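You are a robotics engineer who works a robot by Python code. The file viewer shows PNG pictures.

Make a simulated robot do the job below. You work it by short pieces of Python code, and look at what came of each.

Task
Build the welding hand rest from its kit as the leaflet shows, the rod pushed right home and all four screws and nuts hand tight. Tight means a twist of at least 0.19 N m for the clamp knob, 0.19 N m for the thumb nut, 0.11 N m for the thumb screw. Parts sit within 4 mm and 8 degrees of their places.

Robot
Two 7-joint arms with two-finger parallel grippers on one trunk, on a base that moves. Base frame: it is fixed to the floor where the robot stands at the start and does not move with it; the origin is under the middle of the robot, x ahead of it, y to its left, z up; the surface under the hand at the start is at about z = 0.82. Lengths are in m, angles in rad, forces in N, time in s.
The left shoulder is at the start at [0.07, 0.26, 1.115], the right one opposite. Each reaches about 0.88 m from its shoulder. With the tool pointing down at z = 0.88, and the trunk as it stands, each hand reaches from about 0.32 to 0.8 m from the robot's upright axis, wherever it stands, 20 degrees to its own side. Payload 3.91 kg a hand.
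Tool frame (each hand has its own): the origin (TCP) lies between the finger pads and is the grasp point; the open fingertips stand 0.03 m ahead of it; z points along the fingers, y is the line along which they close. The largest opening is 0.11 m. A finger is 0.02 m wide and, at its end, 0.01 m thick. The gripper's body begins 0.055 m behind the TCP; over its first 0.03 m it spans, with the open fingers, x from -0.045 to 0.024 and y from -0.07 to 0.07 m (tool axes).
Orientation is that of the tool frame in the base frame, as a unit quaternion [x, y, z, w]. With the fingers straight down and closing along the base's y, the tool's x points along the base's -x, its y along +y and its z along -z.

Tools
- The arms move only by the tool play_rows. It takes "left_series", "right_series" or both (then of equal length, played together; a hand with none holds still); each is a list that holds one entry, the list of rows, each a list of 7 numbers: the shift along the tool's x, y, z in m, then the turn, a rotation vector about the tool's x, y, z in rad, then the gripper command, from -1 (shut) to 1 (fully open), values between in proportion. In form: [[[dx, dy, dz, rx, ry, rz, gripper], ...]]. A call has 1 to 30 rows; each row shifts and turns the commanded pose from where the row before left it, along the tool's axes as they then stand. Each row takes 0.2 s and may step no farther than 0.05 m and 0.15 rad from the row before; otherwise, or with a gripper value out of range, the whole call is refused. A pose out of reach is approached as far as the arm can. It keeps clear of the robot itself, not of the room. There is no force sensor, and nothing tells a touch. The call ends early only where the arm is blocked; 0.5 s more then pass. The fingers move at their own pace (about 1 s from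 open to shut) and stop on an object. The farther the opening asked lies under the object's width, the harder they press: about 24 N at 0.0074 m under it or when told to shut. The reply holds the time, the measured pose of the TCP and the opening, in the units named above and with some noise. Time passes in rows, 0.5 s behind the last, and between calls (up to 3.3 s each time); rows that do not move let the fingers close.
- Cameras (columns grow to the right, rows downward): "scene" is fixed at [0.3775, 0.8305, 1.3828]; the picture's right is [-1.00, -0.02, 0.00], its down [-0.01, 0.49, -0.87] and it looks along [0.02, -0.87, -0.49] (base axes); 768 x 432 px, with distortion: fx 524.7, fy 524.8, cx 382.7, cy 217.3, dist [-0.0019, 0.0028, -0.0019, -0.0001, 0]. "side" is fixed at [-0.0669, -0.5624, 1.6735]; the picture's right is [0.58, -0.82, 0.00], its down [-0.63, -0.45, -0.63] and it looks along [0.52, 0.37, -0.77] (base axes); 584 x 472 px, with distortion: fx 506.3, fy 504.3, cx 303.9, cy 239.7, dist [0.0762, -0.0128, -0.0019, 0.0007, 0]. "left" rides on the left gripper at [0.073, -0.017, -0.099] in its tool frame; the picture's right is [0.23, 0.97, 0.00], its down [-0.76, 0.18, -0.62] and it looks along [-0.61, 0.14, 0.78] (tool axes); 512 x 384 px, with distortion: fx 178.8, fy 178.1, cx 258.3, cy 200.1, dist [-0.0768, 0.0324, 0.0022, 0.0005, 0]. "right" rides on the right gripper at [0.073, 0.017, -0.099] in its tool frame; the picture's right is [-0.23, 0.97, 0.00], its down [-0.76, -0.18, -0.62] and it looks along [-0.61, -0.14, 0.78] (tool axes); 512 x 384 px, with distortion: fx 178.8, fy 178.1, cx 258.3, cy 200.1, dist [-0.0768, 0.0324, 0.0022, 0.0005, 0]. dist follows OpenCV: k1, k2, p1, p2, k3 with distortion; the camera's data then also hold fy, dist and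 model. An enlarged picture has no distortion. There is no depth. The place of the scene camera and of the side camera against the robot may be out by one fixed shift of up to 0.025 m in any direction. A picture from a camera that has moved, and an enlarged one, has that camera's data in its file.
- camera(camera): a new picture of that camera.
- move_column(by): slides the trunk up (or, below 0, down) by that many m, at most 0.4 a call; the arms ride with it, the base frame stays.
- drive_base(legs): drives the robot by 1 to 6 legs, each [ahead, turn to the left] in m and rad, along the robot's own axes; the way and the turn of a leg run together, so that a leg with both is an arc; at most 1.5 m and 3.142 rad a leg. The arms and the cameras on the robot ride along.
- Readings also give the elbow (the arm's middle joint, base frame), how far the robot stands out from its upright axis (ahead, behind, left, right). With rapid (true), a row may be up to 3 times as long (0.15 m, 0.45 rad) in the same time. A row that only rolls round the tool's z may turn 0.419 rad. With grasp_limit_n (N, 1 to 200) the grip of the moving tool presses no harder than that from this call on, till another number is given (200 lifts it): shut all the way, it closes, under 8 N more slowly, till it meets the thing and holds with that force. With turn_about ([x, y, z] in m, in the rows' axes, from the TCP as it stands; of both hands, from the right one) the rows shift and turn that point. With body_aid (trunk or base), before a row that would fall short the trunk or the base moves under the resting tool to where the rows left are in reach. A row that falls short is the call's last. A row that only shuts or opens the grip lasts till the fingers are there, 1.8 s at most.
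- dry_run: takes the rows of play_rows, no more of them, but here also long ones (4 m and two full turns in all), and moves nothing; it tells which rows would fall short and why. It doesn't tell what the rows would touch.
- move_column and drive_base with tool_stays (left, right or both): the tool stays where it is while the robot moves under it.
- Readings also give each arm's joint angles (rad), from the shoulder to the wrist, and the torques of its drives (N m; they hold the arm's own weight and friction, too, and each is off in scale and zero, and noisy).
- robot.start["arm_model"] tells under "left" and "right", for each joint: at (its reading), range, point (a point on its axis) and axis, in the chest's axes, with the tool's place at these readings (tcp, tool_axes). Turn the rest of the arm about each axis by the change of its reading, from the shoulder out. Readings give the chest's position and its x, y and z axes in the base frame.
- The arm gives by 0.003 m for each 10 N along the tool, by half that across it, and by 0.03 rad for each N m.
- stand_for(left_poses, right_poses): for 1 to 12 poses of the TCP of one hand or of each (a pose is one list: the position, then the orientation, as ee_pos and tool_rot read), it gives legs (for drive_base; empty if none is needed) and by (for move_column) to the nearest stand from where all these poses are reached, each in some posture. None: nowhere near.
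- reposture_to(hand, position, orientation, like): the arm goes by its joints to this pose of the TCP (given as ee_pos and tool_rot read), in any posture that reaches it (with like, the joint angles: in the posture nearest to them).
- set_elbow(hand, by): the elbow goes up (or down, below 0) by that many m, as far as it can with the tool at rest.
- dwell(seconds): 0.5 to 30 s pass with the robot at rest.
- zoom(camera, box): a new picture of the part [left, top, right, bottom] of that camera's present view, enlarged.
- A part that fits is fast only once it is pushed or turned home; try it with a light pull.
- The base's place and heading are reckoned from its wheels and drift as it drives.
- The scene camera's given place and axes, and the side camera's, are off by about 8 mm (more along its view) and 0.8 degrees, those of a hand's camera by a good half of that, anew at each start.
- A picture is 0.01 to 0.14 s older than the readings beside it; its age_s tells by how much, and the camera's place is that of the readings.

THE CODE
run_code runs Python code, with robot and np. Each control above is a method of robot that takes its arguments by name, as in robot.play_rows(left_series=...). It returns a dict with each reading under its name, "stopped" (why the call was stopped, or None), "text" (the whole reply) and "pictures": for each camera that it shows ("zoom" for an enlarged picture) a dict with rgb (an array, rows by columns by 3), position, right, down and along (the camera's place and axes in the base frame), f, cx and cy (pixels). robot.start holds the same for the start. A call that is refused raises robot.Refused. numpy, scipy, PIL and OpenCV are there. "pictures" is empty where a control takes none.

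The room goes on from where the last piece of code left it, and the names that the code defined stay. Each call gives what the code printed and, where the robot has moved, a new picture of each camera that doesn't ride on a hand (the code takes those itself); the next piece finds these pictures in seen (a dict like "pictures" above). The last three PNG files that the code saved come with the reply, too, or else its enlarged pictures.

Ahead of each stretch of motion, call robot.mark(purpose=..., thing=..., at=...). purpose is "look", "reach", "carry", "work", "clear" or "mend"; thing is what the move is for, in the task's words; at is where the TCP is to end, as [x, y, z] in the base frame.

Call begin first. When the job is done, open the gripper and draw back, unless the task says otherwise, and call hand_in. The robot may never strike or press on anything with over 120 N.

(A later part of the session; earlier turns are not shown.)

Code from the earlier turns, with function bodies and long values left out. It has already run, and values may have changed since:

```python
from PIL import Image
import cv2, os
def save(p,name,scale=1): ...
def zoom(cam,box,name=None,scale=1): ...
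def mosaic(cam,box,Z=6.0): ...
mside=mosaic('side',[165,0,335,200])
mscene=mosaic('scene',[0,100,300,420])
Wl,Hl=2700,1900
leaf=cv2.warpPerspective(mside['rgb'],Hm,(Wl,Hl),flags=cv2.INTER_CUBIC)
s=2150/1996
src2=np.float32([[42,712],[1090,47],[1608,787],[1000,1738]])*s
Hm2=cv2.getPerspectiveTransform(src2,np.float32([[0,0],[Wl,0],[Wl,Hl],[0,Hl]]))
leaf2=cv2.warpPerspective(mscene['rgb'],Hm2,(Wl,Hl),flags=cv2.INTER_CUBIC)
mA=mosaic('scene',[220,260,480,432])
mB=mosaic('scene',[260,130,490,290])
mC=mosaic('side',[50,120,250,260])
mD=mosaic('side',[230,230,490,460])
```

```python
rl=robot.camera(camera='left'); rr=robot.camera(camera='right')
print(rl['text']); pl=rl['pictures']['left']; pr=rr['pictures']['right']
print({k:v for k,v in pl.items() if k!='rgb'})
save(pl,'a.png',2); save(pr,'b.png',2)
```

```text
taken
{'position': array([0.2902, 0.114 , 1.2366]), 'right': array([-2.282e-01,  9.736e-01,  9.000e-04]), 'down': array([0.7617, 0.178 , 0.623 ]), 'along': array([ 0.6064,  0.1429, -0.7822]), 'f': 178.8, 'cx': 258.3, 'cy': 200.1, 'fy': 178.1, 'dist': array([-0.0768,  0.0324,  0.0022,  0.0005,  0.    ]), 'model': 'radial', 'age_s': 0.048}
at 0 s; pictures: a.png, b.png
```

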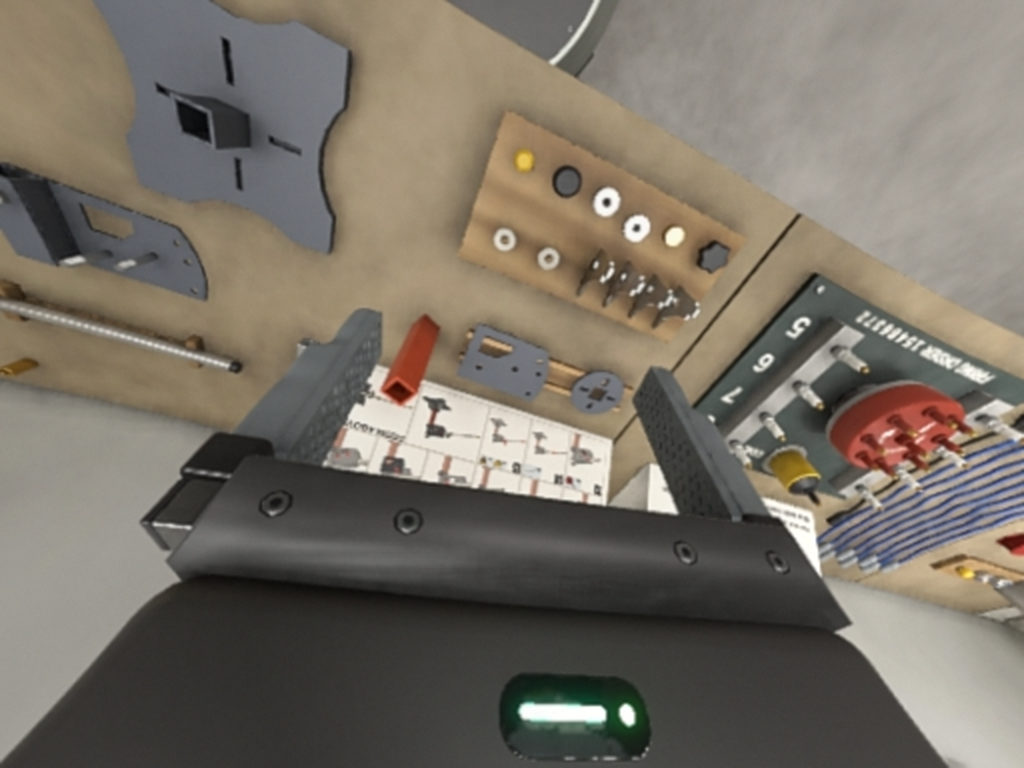

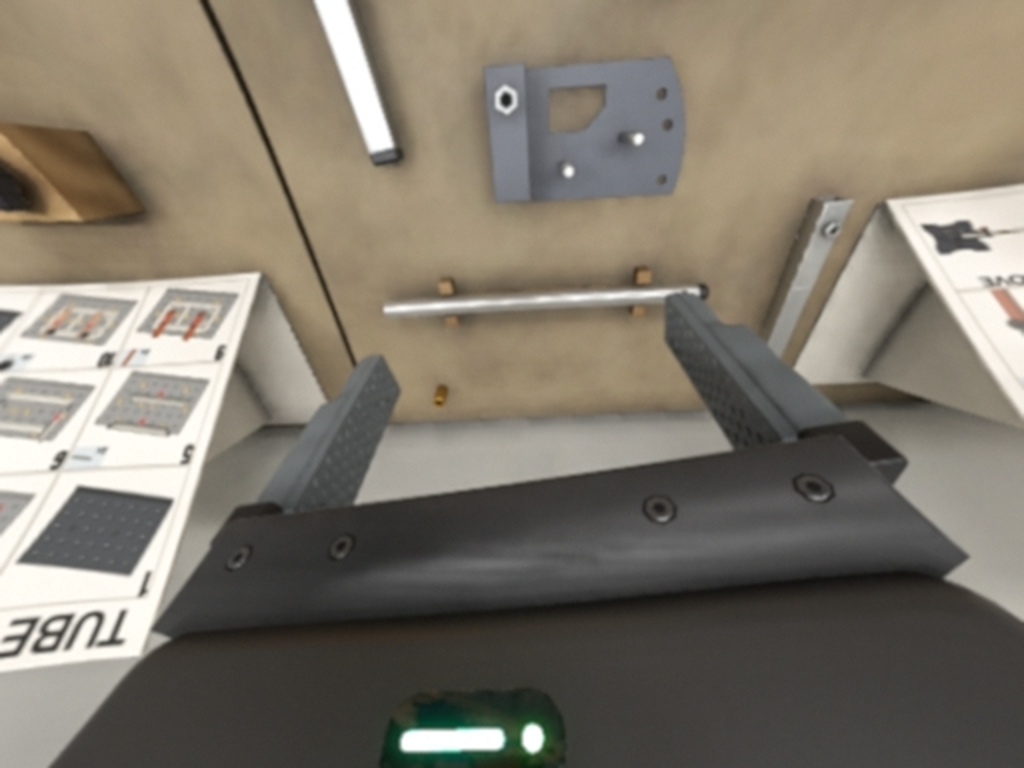

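```python
mL0=mosaic('left',[0,0,400,230],Z=4.0); print(mL0['rgb'].shape,mL0['f']); save(mL0,'mL0.png')
mR0=mosaic('right',[140,0,460,230],Z=4.0); print(mR0['rgb'].shape,mR0['f']); save(mR0,'mR0.png')
```

```text
(1068, 1850, 3) 673.35
(1064, 1410, 3) 671.4
at 0 s; pictures: mL0.png, mR0.png
```

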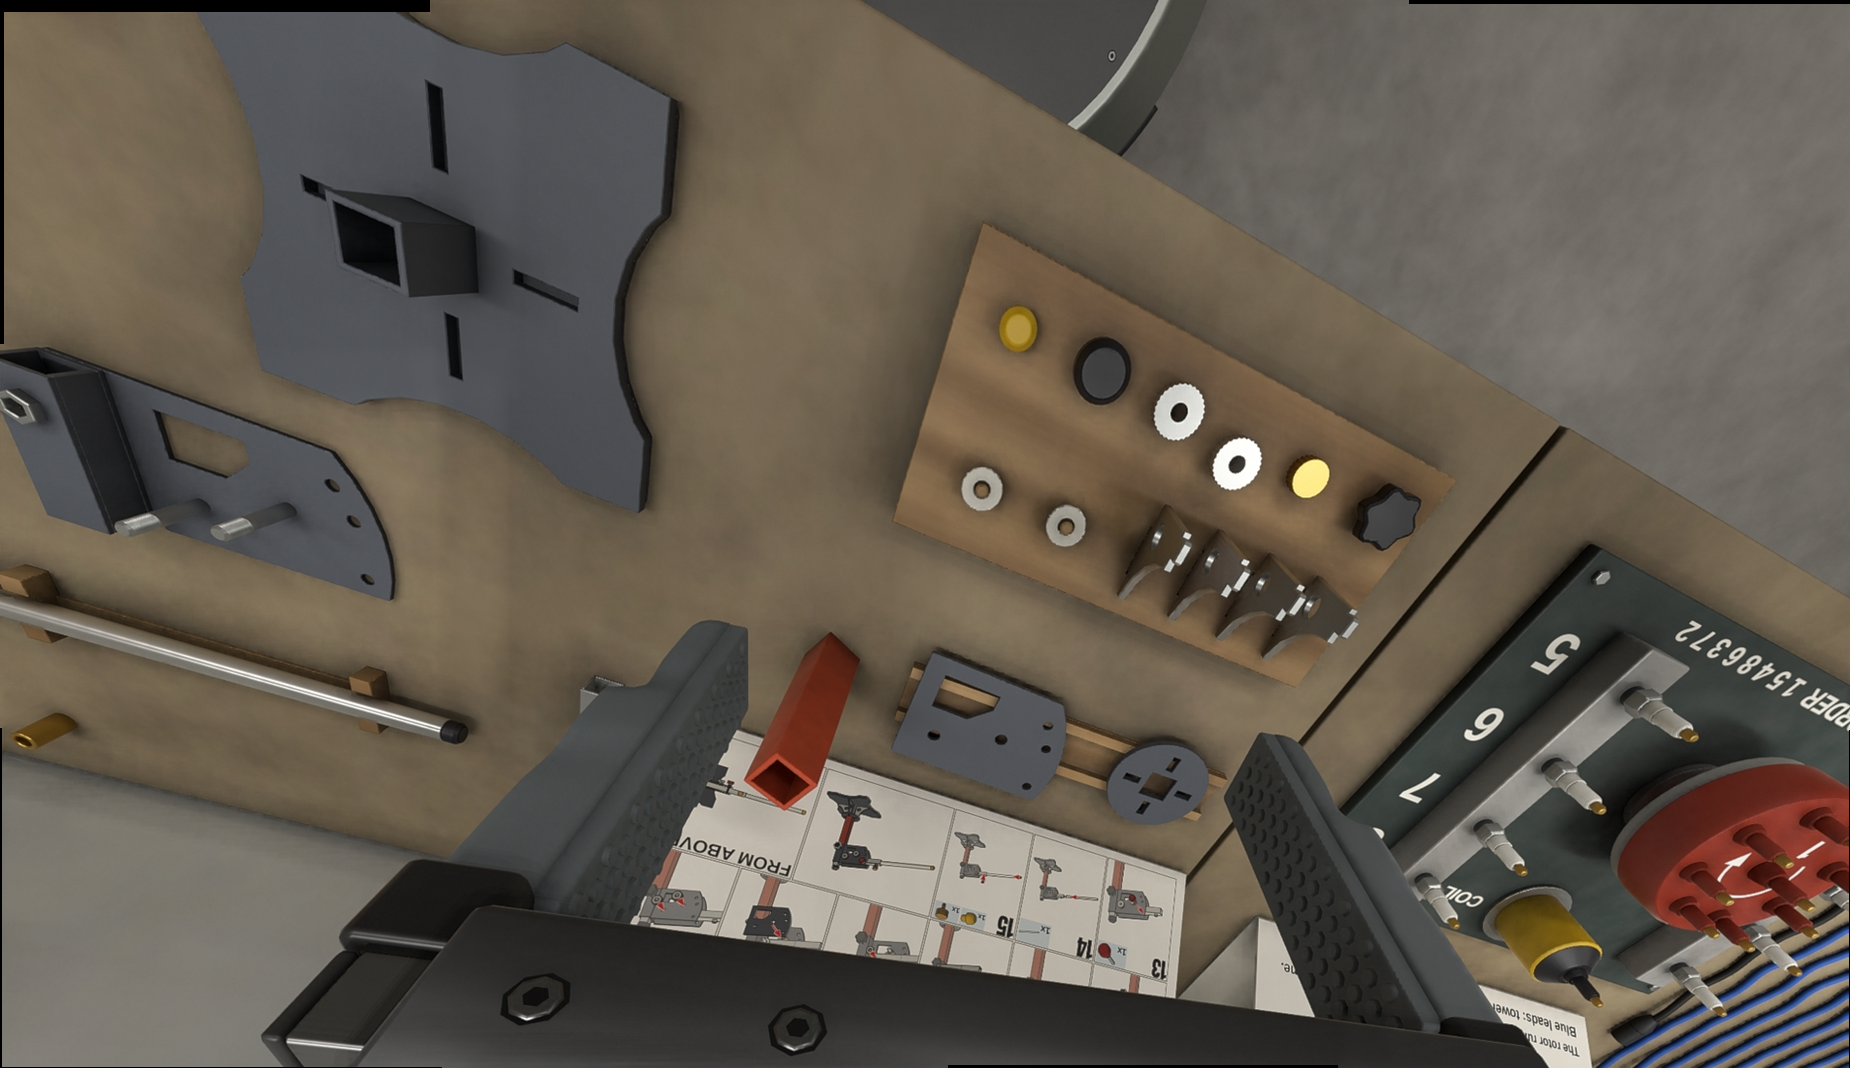

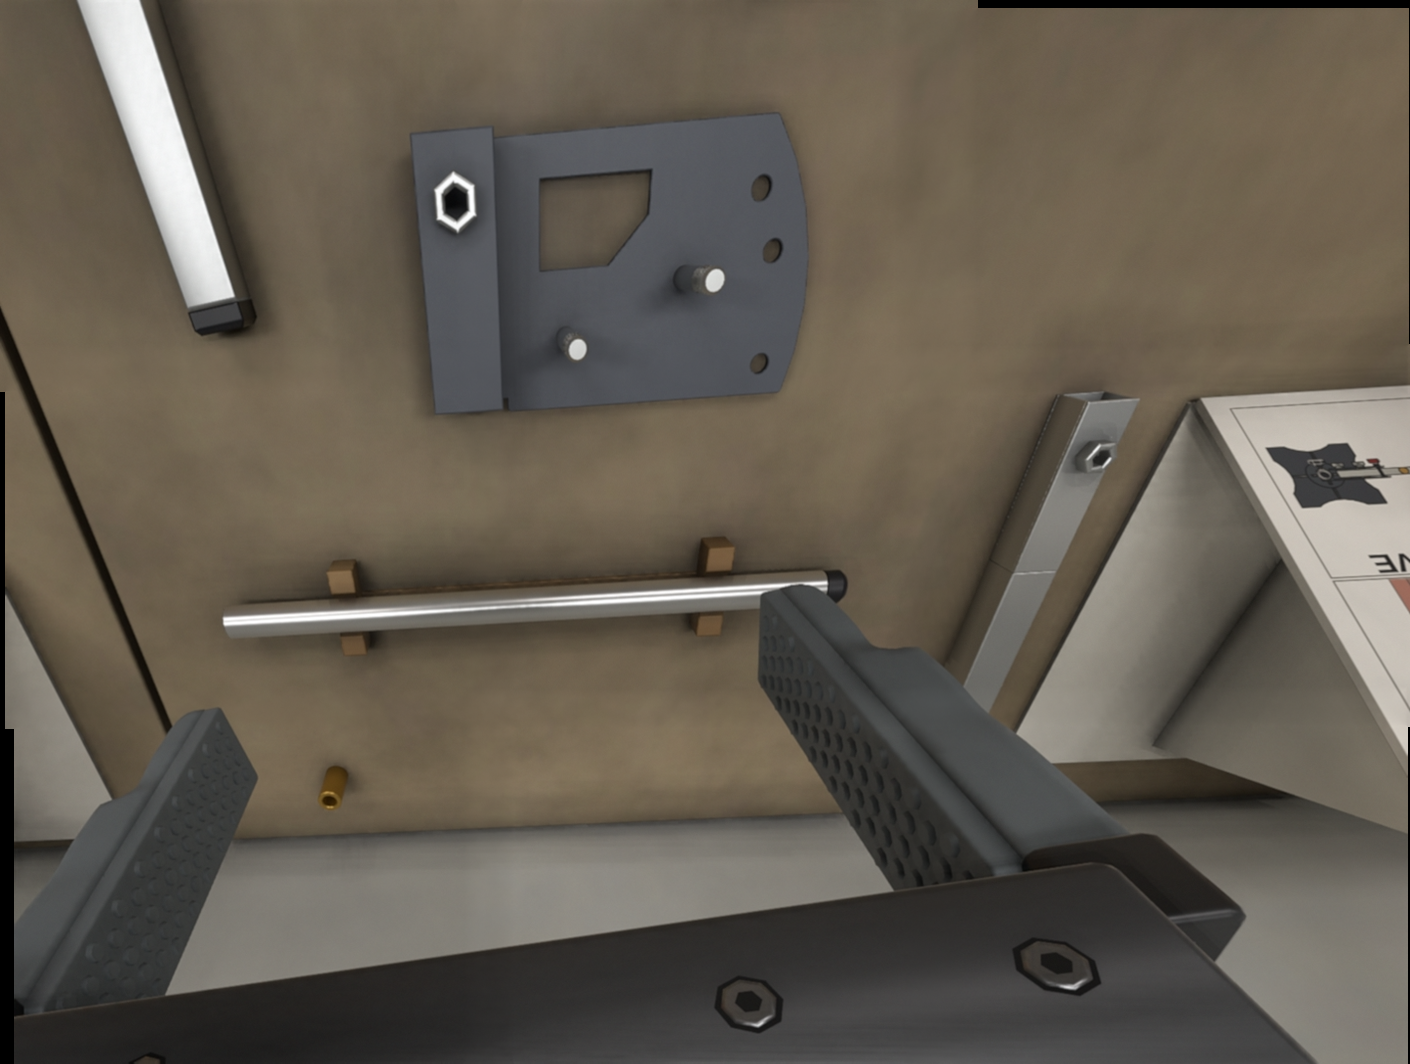

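```python
r=robot.zoom(camera='left',box=[100,100,200,175]); print(r.keys(), r['text'])
for i in range(4):
    r=robot.zoom(camera='left',box=[100,100,200,175]); p=r['pictures']['zoom']; print(p['position'],p['right'],p['down'],p['along'],p['f'],p['cx'],p['cy'],p['rgb'].shape)
print(mL0['position'],mL0['right'],mL0['along'])
for i in range(3):
    r=robot.camera(camera='right'); p=r['pictures']['right']; print(p['position'],p['right'],p['down'],p['along'], [k for k in r.keys()])
print(os.getcwd(), os.listdir('.'), os.cpu_count())
```

```text
dict_keys(['stopped', 'text', '4.75 times; it has an f, cx and cy of its own', 'pictures']) 4.75 times; it has an f, cx and cy of its own
[0.2902 0.114  1.2366] [-2.282e-01  9.736e-01  9.000e-04] [0.7617 0.178  0.623 ] [ 0.6064  0.1429 -0.7822] 849.9 792.1 504.9 (384, 512, 3)
[0.2902 0.114  1.2366] [-2.282e-01  9.736e-01  9.000e-04] [0.7617 0.178  0.623 ] [ 0.6064  0.1429 -0.7822] 849.9 792.1 504.9 (384, 512, 3)
[0.2902 0.114  1.2366] [-2.282e-01  9.736e-01  9.000e-04] [0.7617 0.178  0.623 ] [ 0.6064  0.1429 -0.7822] 849.9 792.1 504.9 (384, 512, 3)
[0.2902 0.114  1.2366] [-2.282e-01  9.736e-01  9.000e-04] [0.7617 0.178  0.623 ] [ 0.6064  0.1429 -0.7822] 849.9 792.1 504.9 (384, 512, 3)
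[0.2902 0.114  1.2366] [-2.282e-01  9.736e-01  9.000e-04] [ 0.6064  0.1429 -0.7822]
[ 0.4638 -0.3336  1.1563] [ 0.2275  0.9738 -0.0016] [ 0.7621 -0.177   0.6228] [ 0.6062 -0.143  -0.7824] ['stopped', 'text', 'taken', 'pictures']
[ 0.4638 -0.3336  1.1563] [ 0.2275  0.9738 -0.0016] [ 0.7621 -0.177   0.6228] [ 0.6062 -0.143  -0.7824] ['stopped', 'text', 'taken', 'pictures']
[ 0.4638 -0.3336  1.1563] [ 0.2275  0.9738 -0.0016] [ 0.7621 -0.177   0.6228] [ 0.6062 -0.143  -0.7824] ['stopped', 'text', 'taken', 'pictures']
/workdir/runs/start0 ['l1.png', 'now.json', '.link', 'm2.png', 'l2.png', '.new', 'a.png', 'l3.png', 'mB.png', '.mark', 'c.png', '.shown', 'z1.png', 'm1.png', 'printed.txt', 'mA.png', 'mL0.png', 'mR0.png', 'pics', 'z2.png', 'b.png'] 2
at 0 s; pictures: 083_zoom.png, 084_zoom.png, 085_zoom.png
```

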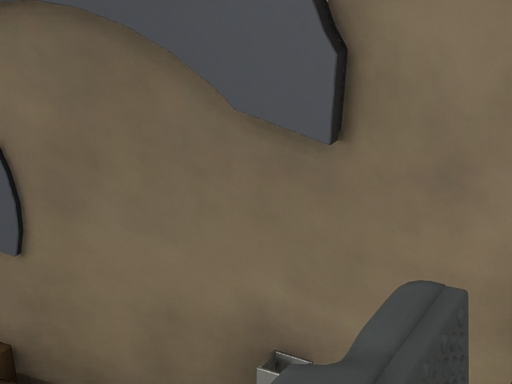

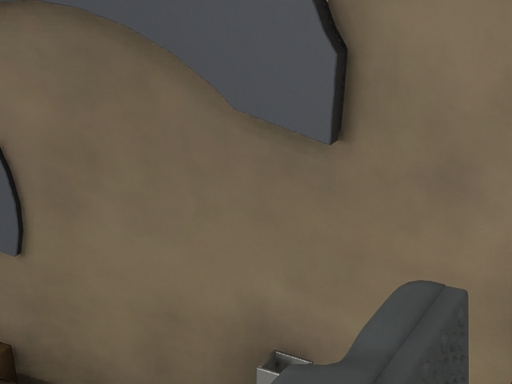

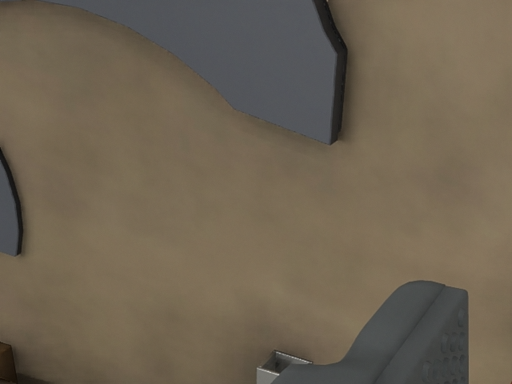

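```python
lib=r'''
import numpy as np, cv2, pickle, time
from PIL import Image, ImageDraw
from scipy.spatial.transform import Rotation as Rot
from scipy.optimize import least_squares
np.set_printoptions(precision=4,suppress=True,linewidth=160)
def camR(p):
    M=np.stack([p['right'],p['down'],p['along']],1).astype(float)
    U,_,Vt=np.linalg.svd(M); return U@Vt
def cpose(p,corr=None):
    c=CORR[p['cam']] if corr is None else corr
    R=camR(p); t=np.asarray(p['position'],float)+R@c[:3]; R=R@Rot.from_rotvec(c[3:6]).as_matrix()
    if 'dp' in p:
        t=t+R@p['dp'][:3]; R=R@Rot.from_rotvec(p['dp'][3:]).as_matrix()
    return R,t
def proj(p,X,corr=None):
    R,t=cpose(p,corr); Y=(np.asarray(X,float)-t)@R
    return np.stack([p['f']*Y[...,0]/Y[...,2]+p['cx'],p['f']*Y[...,1]/Y[...,2]+p['cy']],-1)
def ray(p,uv):
    R,t=cpose(p); d=R@np.array([(uv[0]-p['cx'])/p['f'],(uv[1]-p['cy'])/p['f'],1.0]); return t,d/np.linalg.norm(d)
def onplane(p,uv,p0,n):
    t,d=ray(p,uv); n=np.asarray(n,float); return t+d*((np.asarray(p0)-t)@n)/(d@n)
def onz(p,uv,z): return onplane(p,uv,[0,0,z],[0,0,1])
def tri(obs,verbose=False):
    A=np.zeros((3,3)); b=np.zeros(3)
    for p,uv in obs:
        t,d=ray(p,uv); M=np.eye(3)-np.outer(d,d); A+=M; b+=M@t
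    X=np.linalg.solve(A,b)
    if verbose:
        print(X,[round(float(np.linalg.norm(np.cross(X-ray(p,uv)[0],ray(p,uv)[1])))*1000,2) for p,uv in obs])
    return X
'''
open('lib.py','w').write(lib); exec(lib)
CORR={c:np.zeros(6) for c in ['scene','side','left','right']}
for m in (mscene,mA,mB): m['cam']='scene'
for m in (mside,mC,mD): m['cam']='side'
mL0['cam']='left'; mR0['cam']='right'
PIC=dict(mscene=mscene,mA=mA,mB=mB,mside=mside,mC=mC,mD=mD,mL0=mL0,mR0=mR0)
OBS={}
def ob(name,**kw):
    for k,v in kw.items():
        v=np.array(v,float)
        if k=='mD': v=v/0.85
        if k=='mscene': v=v*2150/1996
        OBS.setdefault(name,{})[k]=v
ob('sl_t-y',mB=(300,428),mC=(1054,201),mL0=(744,781))
ob('sl_t+x',mB=(233,461),mC=(1039,155),mL0=(784,810))
ob('sl_t+y',mB=(300,488),mC=(965,168),mL0=(816,781))
ob('sl_t-x',mB=(365,455),mC=(980,216),mL0=(777,754))
ob('sl_b-x',mB=(390,860),mC=(1027,489),mL0=(832,632))
ob('sl_b+y',mB=(329,899),mL0=(859,659))
ob('bd+-',mA=(907,95),mC=(805,554),mL0=(894,520))
ob('bd--',mA=(1391,147),mC=(483,762),mL0=(983,224))
ob('bd++',mA=(656,855),mC=(392,198),mL0=(1296,686))
ob('bd-+',mA=(1309,952),mC=(81,366),mL0=(1455,480))
ob('cv_p',mA=(395,206),mC=(966,301),mL0=(933,735))
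ob('cv_s',mA=(391,317),mC=(867,264),mL0=(1001,739))
ob('cv_1',mA=(230,387),mC=(877,188),mL0=(1026,786))
ob('cv_2',mA=(366,403),mC=(808,231),mL0=(1046,749))
ob('cv_3',mA=(443,392),mC=(782,261),mL0=(1048,726))
ob('hd_1',mB=(395,417),mR0=(759,363),mL0=(367,579))
ob('hd_2',mB=(489,423),mR0=(772,250),mL0=(353,521))
ob('hd_3',mB=(541,418),mR0=(761,187),mL0=(332,485))
ob('hd_pt',mB=(478,226),mR0=(577,349),mL0=(122,527))
ob('hd_st',mB=(491,277),mR0=(715,280),mL0=(217,533))
ob('hd_nut',mB=(604,220),mR0=(455,202),mD=(646,294),mL0=(14,405))
ob('hd_s--',mR0=(411,134),mB=(655,224),mD=(638,349))
ob('hd_s-+',mR0=(492,127),mB=(643,250),mD=(587,311))
ob('hd_s+-',mR0=(436,413),mB=(464,210),mD=(775,230))
ob('hd_s++',mR0=(503,409),mB=(449,235))
ob('bush',mB=(83,109),mR0=(329,799),mD=(1233,74),mL0=(22,739))
ob('so+-',mB=(864,384),mL0=(336,264)); ob('so--',mB=(939,389),mL0=(326,190)); ob('so-+',mB=(934,422),mL0=(400,222)); ob('so++',mB=(855,417),mL0=(410,296))
ob('ba++',mB=(587,638),mL0=(640,512),mC=(1155,687)); ob('ba-+',mB=(1134,691),mL0=(672,98)); ob('ba+-',mB=(689,392),mL0=(263,371))
ob('arm_nut',mC=(1472,468),mB=(168,538),mR0=(1100,457))
ob('nut1',mA=(1246,362),mC=(362,515),mL0=(1179,412)); ob('nut2',mA=(1193,468),mC=(323,447),mL0=(1237,464))
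ob('wash1',mA=(1014,160),mC=(650,531),mL0=(982,489)); ob('wash2',mA=(982,274),mC=(572,462),mL0=(1066,526))
ob('tscrew',mA=(1210,615),mC=(249,411),mL0=(1311,478))
ob('ycap',mA=(1277,162),mC=(499,646),mL0=(1018,328))
ob('bcap',mA=(1261,263),mC=(430,578),mL0=(1102,372))
ob('disc_a',mA=(213,622),mC=(708,124),mL0=(1140,789)); 
OBS.pop('disc_a')
def BA(OBS,PIC,sig_px=1.5,verbose=True,extra=None):
    names=list(OBS); cams=['scene','side','left','right']
    X0=np.array([tri([(PIC[k],uv) for k,uv in OBS[n].items()]) for n in names])
    def res(v):
        cs={c:v[6*i:6*i+6] for i,c in enumerate(cams)}; sh=v[24:27]; X=v[27:].reshape(-1,3); r=[]
        for i,n in enumerate(names):
            for k,uv in OBS[n].items():
                p=PIC[k]; r+=list((proj(p,X[i],cs[p['cam']])-uv)/sig_px)
        for c in cams:
            if c in('scene','side'):
                p=mA if c=='scene' else mC
                r+=list((cs[c][:3]-camR(p).T@sh)/np.array([.005,.005,.008]))+list(cs[c][3:]/0.01)
            else: r+=list(cs[c][:3]/0.003)+list(cs[c][3:]/0.006)
        r+=list(sh/0.012)
        return np.array(r)
    v0=np.concatenate([CORR[c] for c in cams]+[np.zeros(3),X0.ravel()])
    s=least_squares(res,v0,loss='soft_l1',x_scale=0.001)
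    for i,c in enumerate(cams): CORR[c]=s.x[6*i:6*i+6].copy(); print(c,CORR[c])
    print('shift',s.x[24:27])
    P={n:s.x[27:].reshape(-1,3)[i] for i,n in enumerate(names)}
    if verbose:
        for n in names: print(n,P[n],{k:np.round(proj(PIC[k],P[n])-uv,1).tolist() for k,uv in OBS[n].items()})
    return P
P=BA(OBS,PIC)
```

```text
scene [-0.0112 -0.0039  0.0097 -0.0013  0.0143  0.0011]
side [ 0.0112 -0.0059 -0.0028 -0.0033  0.0027 -0.0035]
left [-0.     -0.0015 -0.0024 -0.0015  0.0069  0.004 ]
right [ 0.0014  0.0007  0.0017 -0.0037 -0.0018 -0.0012]
shift [ 0.0101 -0.0064  0.0018]
sl_t-y [0.5185 0.034  0.9627] {'mB': [-1.8, -0.7], 'mC': [-1.0, 0.6], 'mL0': [-0.1, -1.7]}
sl_t+x [0.5341 0.0543 0.9628] {'mB': [-0.7, -0.3], 'mC': [-0.6, 0.4], 'mL0': [-0.2, -0.6]}
sl_t+y [0.5131 0.0702 0.9632] {'mB': [0.3, -0.1], 'mC': [0.2, 0.9], 'mL0': [0.6, 3.4]}
sl_t-x [0.4979 0.0499 0.9627] {'mB': [-0.6, -0.2], 'mC': [-0.2, -0.1], 'mL0': [-0.1, -1.4]}
sl_b-x [0.4977 0.0501 0.8243] {'mB': [-0.8, -0.1], 'mC': [-0.9, 0.4], 'mL0': [-0.7, -0.4]}
sl_b+y [0.5135 0.0697 0.8241] {'mB': [-0.1, -0.0], 'mL0': [0.1, -0.1]}
bd+- [0.4131 0.0815 0.8429] {'mA': [0.1, 0.3], 'mC': [-0.6, -0.0], 'mL0': [-1.7, 0.7]}
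bd-- [0.2762 0.1041 0.8432] {'mA': [-1.5, 0.3], 'mC': [-0.6, -0.4], 'mL0': [-0.5, -2.1]}
bd++ [0.4586 0.3562 0.8431] {'mA': [0.2, 0.1], 'mC': [-0.1, 0.1], 'mL0': [-0.5, 1.1]}
bd-+ [0.3214 0.3789 0.843 ] {'mA': [-0.5, -0.1], 'mC': [0.2, 0.4], 'mL0': [1.3, -0.6]}
cv_p [0.5537 0.1284 0.8375] {'mA': [0.2, -0.1], 'mC': [0.4, 0.1], 'mL0': [1.0, 0.2]}
cv_s [0.5467 0.1756 0.8376] {'mA': [0.3, 0.1], 'mC': [0.3, -0.0], 'mL0': [0.2, 0.6]}
cv_1 [0.5832 0.2038 0.8377] {'mA': [0.2, 0.0], 'mC': [0.5, -0.0], 'mL0': [0.9, 0.3]}
cv_2 [0.5474 0.209  0.8374] {'mA': [0.1, 0.0], 'mC': [0.2, -0.1], 'mL0': [0.2, -0.0]}
cv_3 [0.5283 0.2049 0.8377] {'mA': [0.5, 0.3], 'mC': [0.6, -0.7], 'mL0': [-0.1, 0.1]}
hd_1 [ 0.5249 -0.2282  0.828 ] {'mB': [-0.2, -0.2], 'mR0': [-0.1, -0.1], 'mL0': [0.2, -0.1]}
hd_2 [ 0.4889 -0.2244  0.8279] {'mB': [0.5, -0.2], 'mR0': [0.0, 0.4], 'mL0': [0.3, -0.1]}
hd_3 [ 0.4697 -0.2289  0.8278] {'mB': [0.4, -0.2], 'mR0': [0.2, 0.5], 'mL0': [0.2, -0.6]}
hd_pt [ 0.498  -0.305   0.8723] {'mB': [0.7, -0.3], 'mR0': [-0.4, -0.1], 'mL0': [0.5, 0.9]}
hd_st [ 0.4893 -0.2576  0.873 ] {'mB': [0.4, -0.8], 'mR0': [-0.3, 0.1], 'mL0': [1.0, -0.1]}
hd_nut [ 0.4501 -0.3372  0.8604] {'mB': [1.3, 0.8], 'mR0': [0.2, 0.5], 'mD': [0.1, -0.3], 'mL0': [-0.5, 0.1]}
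hd_s-- [ 0.4306 -0.3467  0.8551] {'mR0': [1.1, -0.6], 'mB': [-0.3, -0.2], 'mD': [1.2, 0.4]}
hd_s-+ [ 0.4347 -0.3215  0.8545] {'mR0': [-0.4, -1.2], 'mB': [-0.5, 1.2], 'mD': [1.0, -1.1]}
hd_s+- [ 0.5087 -0.3604  0.854 ] {'mR0': [-0.5, 0.6], 'mB': [1.1, 0.6], 'mD': [-0.1, -0.6]}
hd_s++ [ 0.513  -0.3341  0.855 ] {'mR0': [-0.1, -0.2], 'mB': [-0.2, -0.0]}
bush [ 0.6872 -0.4735  0.8506] {'mB': [0.0, -0.2], 'mR0': [1.1, 0.6], 'mD': [-0.2, 1.4], 'mL0': [-0.3, 1.2]}
so+- [ 0.3512 -0.1494  0.8842] {'mB': [1.0, 0.3], 'mL0': [-0.4, 1.1]}
so-- [ 0.3262 -0.143   0.886 ] {'mB': [-0.6, -0.2], 'mL0': [0.3, -0.6]}
so-+ [ 0.3294 -0.1177  0.8866] {'mB': [-1.8, -0.4], 'mL0': [0.6, -2.0]}
so++ [ 0.3552 -0.1221  0.8857] {'mB': [0.2, 0.1], 'mL0': [-0.1, 0.3]}
ba++ [ 0.4437 -0.0599  0.8351] {'mB': [0.1, 0.5], 'mL0': [-1.1, 0.3], 'mC': [-0.3, -0.2]}
ba-+ [ 0.2671 -0.0296  0.8363] {'mB': [-0.8, -0.1], 'mL0': [0.3, -0.7]}
ba+- [ 0.4143 -0.2356  0.8361] {'mB': [-0.4, -0.3], 'mL0': [0.3, -0.6]}
arm_nut [ 0.5869 -0.0973  0.8501] {'mC': [-0.3, -0.2], 'mB': [-0.2, -0.1], 'mR0': [-0.4, -0.3]}
nut1 [0.3244 0.2141 0.8587] {'mA': [0.6, 0.2], 'mC': [0.6, -0.4], 'mL0': [-0.1, 0.2]}
nut2 [0.3395 0.2526 0.8588] {'mA': [0.7, 0.2], 'mC': [1.0, -0.6], 'mL0': [0.1, 0.0]}
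wash1 [0.3823 0.1266 0.8543] {'mA': [0.2, 0.2], 'mC': [0.2, -0.5], 'mL0': [-0.3, -0.3]}
wash2 [0.3906 0.1757 0.8543] {'mA': [0.7, 0.3], 'mC': [0.7, -0.9], 'mL0': [-0.3, -0.1]}
tscrew [0.3377 0.2953 0.8539] {'mA': [-0.1, -0.0], 'mC': [-0.7, 0.1], 'mL0': [-0.7, 0.3]}
ycap [0.3103 0.1284 0.856 ] {'mA': [0.3, -0.1], 'mC': [-0.7, 0.6], 'mL0': [-0.5, 2.0]}
bcap [0.3178 0.1722 0.8564] {'mA': [-0.1, -0.3], 'mC': [-0.8, 1.3], 'mL0': [0.0, 1.8]}
at 0 s; pictures: none, as the robot has not moved
```

```python
lib2=r'''
def rect(p,O,a,b,ra,rb,res=0.0001,grid=0.01,gain=1.0):
    """ortho picture of the plane O+s*a+t*b ; s to the right, t upward; labels in mm"""
    s=np.arange(ra[0],ra[1],res); t=np.arange(rb[1],rb[0],-res)
    X=np.asarray(O)[None,None]+s[None,:,None]*np.asarray(a)[None,None]+t[:,None,None]*np.asarray(b)[None,None]
    uv=proj(p,X).astype(np.float32)
    im=cv2.remap(p['rgb'],uv[...,0],uv[...,1],cv2.INTER_CUBIC)
    if gain!=1: im=np.clip(255*(im/255.)**(1/gain),0,255).astype(np.uint8)
    im=Image.fromarray(im)
    if grid:
        d=ImageDraw.Draw(im,'RGBA')
        for g in np.arange(np.ceil(ra[0]/grid)*grid,ra[1],grid):
            x=(g-ra[0])/res; d.line([(x,0),(x,im.height)],fill=(0,255,255,60)); d.text((x+2,2),'%d'%round(g*1000),fill=(255,255,0,255))
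        for g in np.arange(np.ceil(rb[0]/grid)*grid,rb[1],grid):
            y=(rb[1]-g)/res; d.line([(0,y),(im.width,y)],fill=(0,255,255,60)); d.text((2,y+2),'%d'%round(g*1000),fill=(255,255,0,255))
    return im
def hcat(ims):
    W=sum(i.width for i in ims); H=max(i.height for i in ims); o=Image.new('RGB',(W,H)); x=0
    for i in ims: o.paste(i,(x,0)); x+=i.width
    return o
def vcat(ims):
    W=max(i.width for i in ims); H=sum(i.height for i in ims); o=Image.new('RGB',(W,H)); y=0
    for i in ims: o.paste(i,(0,y)); y+=i.height
    return o
EZ=np.array([0,0,1.0])
'''
open('lib2.py','w').write(lib2); exec(lib2)
ang=np.arctan2(*(P['bd++']-P['bd+-']+P['bd-+']-P['bd--'])[[0,1]]); print(np.degrees(ang))
U=np.array([np.cos(ang),-np.sin(ang),0]); V=np.array([np.sin(ang),np.cos(ang),0])
Ob=np.array([0.3407,-0.1326,0.836])
hcat([rect(mL0,Ob,U,V,(-.06,.06),(-.06,.06),0.00015,gain=1.6),rect(mB,Ob,U,V,(-.06,.06),(-.06,.06),0.00015,gain=1.6)]).save('a.png')
g=onz(mA,(993,777),0.843); print(g)
g1=onz(mC,(443,453),0.843); print(g1)
hcat([rect(mA,g,-U,EZ,(-.08,.01),(-.01,.07),0.0001,gain=1.4),rect(mC,g1,U,EZ,(-.01,.08),(-.01,.07),0.0001,gain=1.4)]).save('b.png')
Od=onz(mA,(238,662),0.839); print(Od)
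hcat([rect(m,Od,U,V,(-.05,.05),(-.05,.05),0.00016,gain=1.6) for m in (mA,mC,mL0)]).save('c.png')
```

```text
9.375896843605059
[0.3869 0.3336 0.843 ]
[0.3711 0.229  0.843 ]
[0.5607 0.2989 0.839 ]
at 0 s; pictures: a.png, b.png, c.png
```

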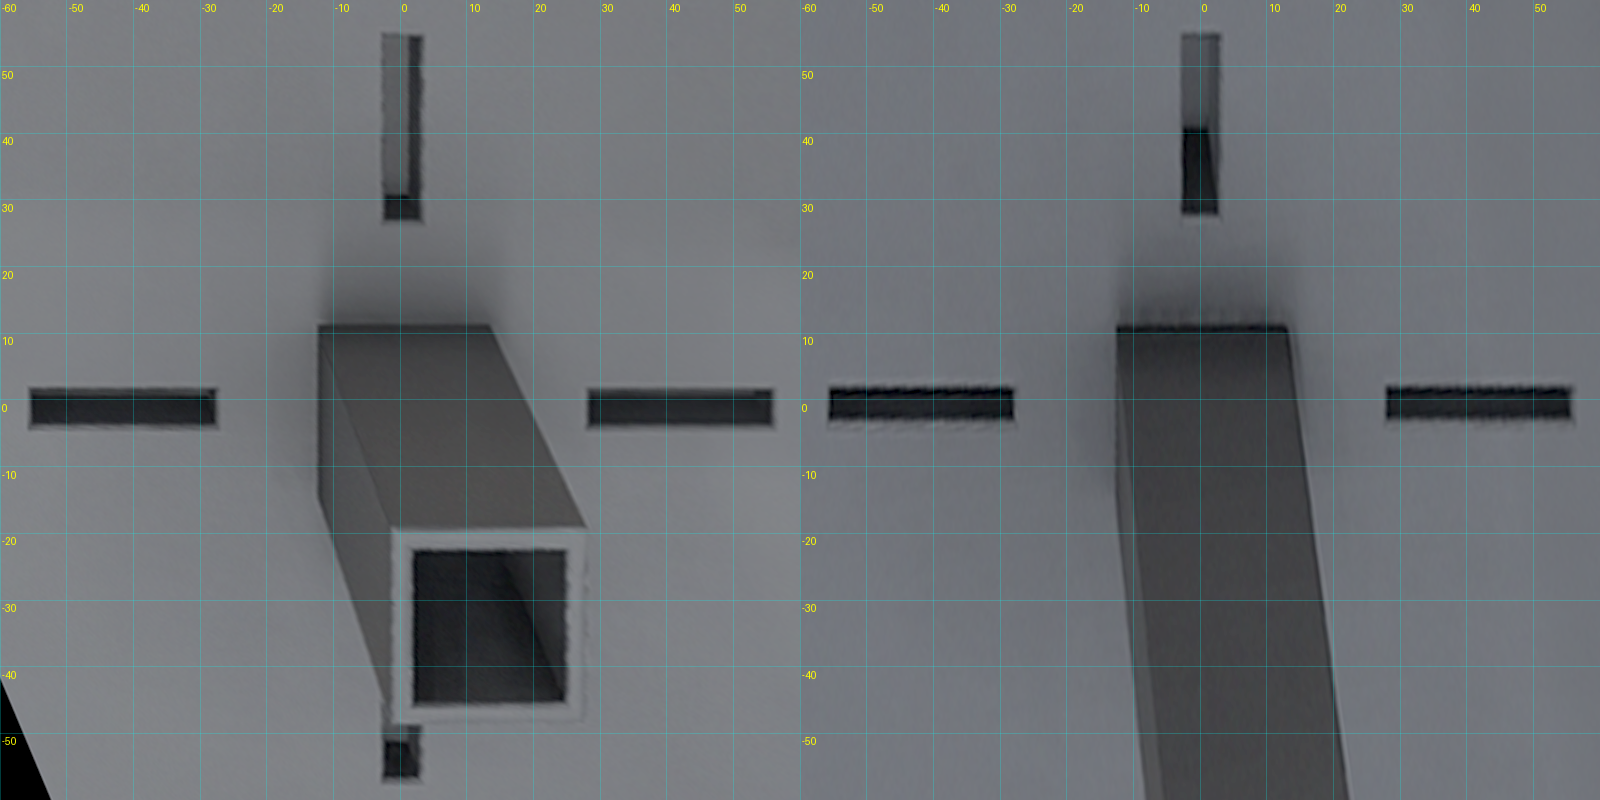

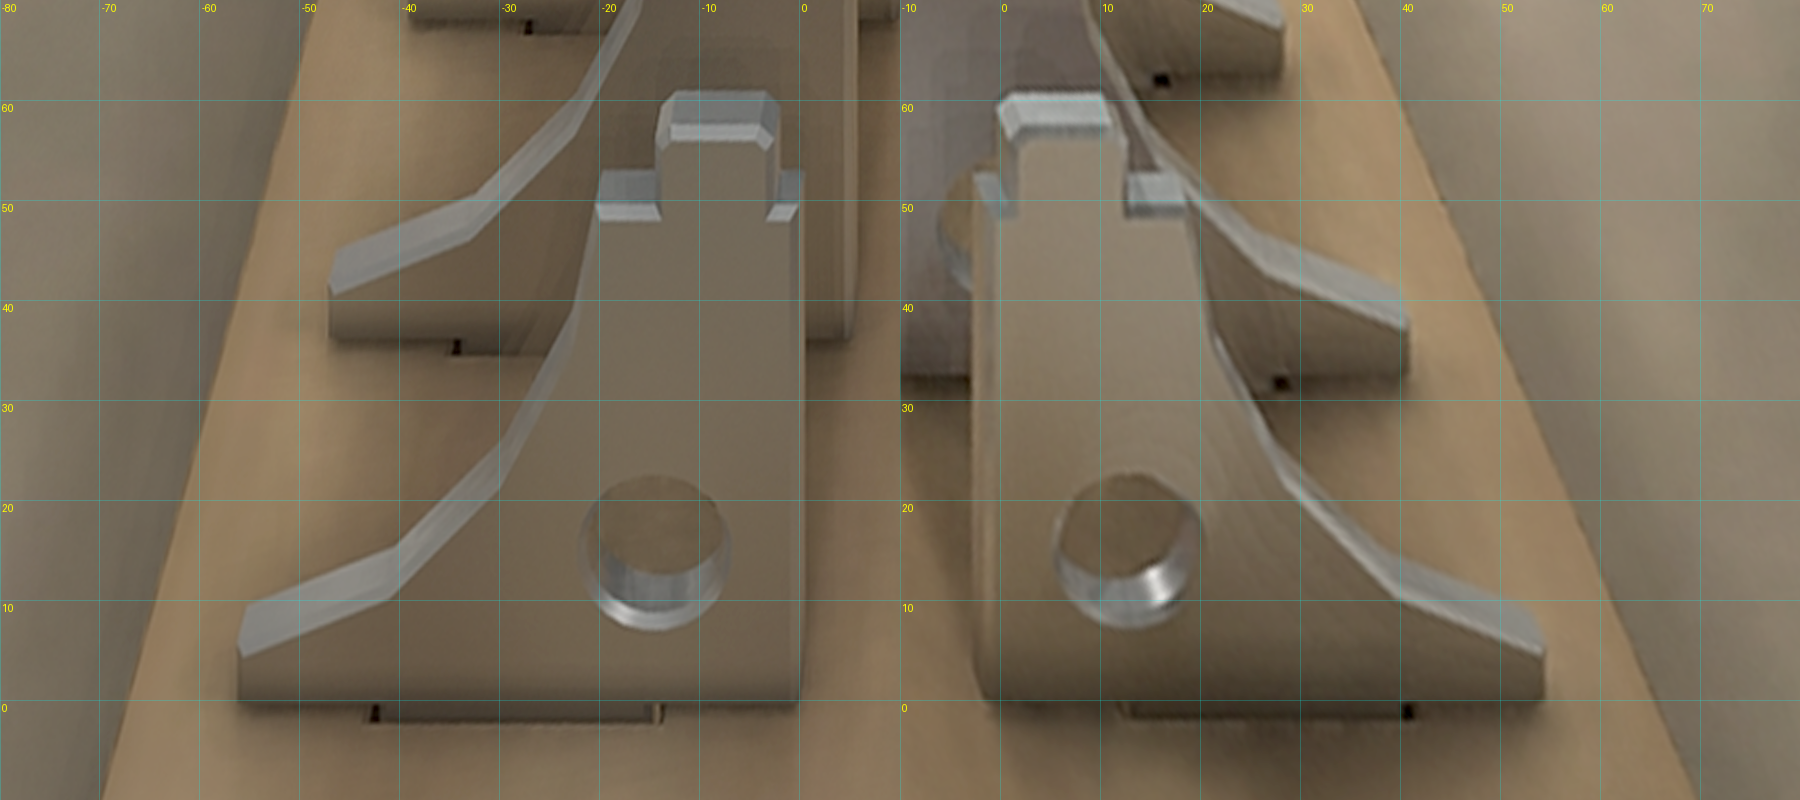

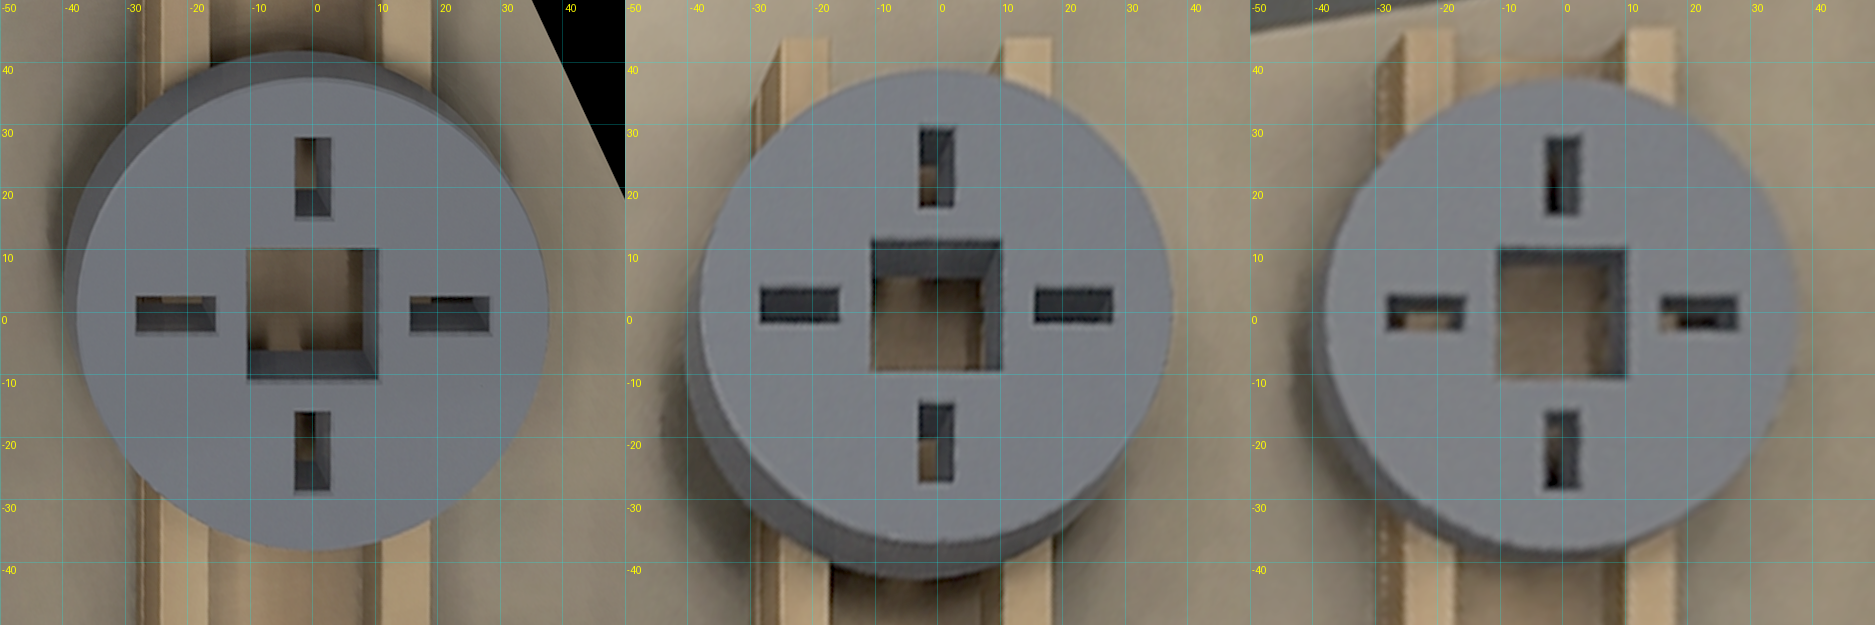

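```python
Oh=onz(mR0,(455,202),0.8604); Oh[2]=0.828
hcat([rect(mR0,Oh,V,-U,(-.03,.13),(-.08,.04),0.00017,gain=1.6),rect(mB,Oh,V,-U,(-.03,.13),(-.08,.04),0.00017,gain=1.6)]).save('a.png')
Oc=P['cv_p'].copy()
hcat([rect(m,Oc,V,-U,(-.03,.10),(-.03,.07),0.00015,gain=1.6) for m in (mA,mC)]).save('b.png')
print('post',[onz(mD,np.array(q)/0.85,0.844) for q in [(366,1037),(413,1071),(851,416),(895,443),(860,407),(904,433)]])
print('post B',[onz(mB,q,0.844) for q in [(1281,194),(1277,174),(600,173),(602,157)]])
print('rod',tri([(mR0,(225,622)),(mD,np.array((1137,290))/0.85),(mB,(343,120))],1), tri([(mB,(111,428)),(mL0,(466,735))],1))
print('arm',[onz(mside,q,0.844) for q in [(741,1206),(776,1230),(1030,999),(1067,1019),(872,1114),(906,1136)]], onplane(mside,(1046,1054),onz(mside,(1067,1019),0.844),V))
print('arm R',[onz(mR0,q,0.844) for q in [(1088,402),(1139,399),(1013,574),(1054,572)]])
print('pin',tri([(mB,(1129,236)),(mD,np.array((193,584))/0.85)],1))
print('pinblock',tri([(mB,(1063,308)),(mD,np.array((199,533))/0.85)],1),tri([(mB,(1187,265)),(mD,np.array((193,694))/0.85)],1))
print('wall', onz(mR0,(260,840),0.824),onz(mR0,(800,815),0.824))
print('leaflet', tri([(mside,(977,427)),(mscene,np.array((1090,47))*2150/1996)],1),tri([(mside,(223,5)),(mscene,np.array((42,712))*2150/1996)],1),tri([(mside,(685,1178)),(mscene,np.array((1608,787))*2150/1996)],1),tri([(mside,(44,697)),(mscene,np.array((1000,1738))*2150/1996)],1))
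print('table edge',onz(mB,(1330,175),0.824),onz(mB,(1298,1200),0.824),onz(mL0,(1562,427),0.824))
```

```text
post [array([ 0.168 , -0.4088,  0.844 ]), array([ 0.168 , -0.4269,  0.844 ]), array([ 0.4582, -0.4234,  0.844 ]), array([ 0.4574, -0.4423,  0.844 ]), array([ 0.4635, -0.4242,  0.844 ]), array([ 0.4631, -0.4429,  0.844 ])]
post B [array([ 0.1675, -0.4081,  0.844 ]), array([ 0.1662, -0.4293,  0.844 ]), array([ 0.4567, -0.4234,  0.844 ]), array([ 0.4566, -0.4408,  0.844 ])]
[ 0.5744 -0.4865  0.8415] [1.02, 0.78, 0.39]
[ 0.6228 -0.1874  0.8433] [0.58, 0.58]
rod [ 0.5744 -0.4865  0.8415] [ 0.6228 -0.1874  0.8433]
arm [array([ 0.5684, -0.0862,  0.844 ]), array([ 0.5661, -0.1041,  0.844 ]), array([ 0.7266, -0.1125,  0.844 ]), array([ 0.7255, -0.1307,  0.844 ]), array([ 0.6369, -0.0983,  0.844 ]), array([ 0.6348, -0.1157,  0.844 ])] [ 0.7142 -0.1289  0.8326]
arm R [array([ 0.566 , -0.1039,  0.844 ]), array([ 0.5694, -0.0843,  0.844 ]), array([ 0.6355, -0.1151,  0.844 ]), array([ 0.6388, -0.0968,  0.844 ])]
[ 0.2469 -0.2803  0.8818] [0.02, 0.02]
pin [ 0.2469 -0.2803  0.8818]
[ 0.2723 -0.2618  0.86  ] [0.09, 0.09]
[ 0.2216 -0.2982  0.8618] [0.5, 0.5]
pinblock [ 0.2723 -0.2618  0.86  ] [ 0.2216 -0.2982  0.8618]
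wall [ 0.7288 -0.5441  0.824 ] [ 0.7869 -0.1941  0.824 ]
[ 0.7265 -0.0754  1.0875] [0.0, 0.0]
[0.7983 0.3373 1.0876] [0.04, 0.04]
[ 0.5796 -0.0505  0.8277] [0.25, 0.25]
[0.651  0.3619 0.8277] [0.54, 0.54]
leaflet [ 0.7265 -0.0754  1.0875] [0.7983 0.3373 1.0876] [ 0.5796 -0.0505  0.8277] [0.651  0.3619 0.8277]
table edge [ 0.1344 -0.4753  0.824 ] [0.2457 0.1954 0.824 ] [0.2863 0.4315 0.824 ]
at 0 s; pictures: a.png, b.png
```

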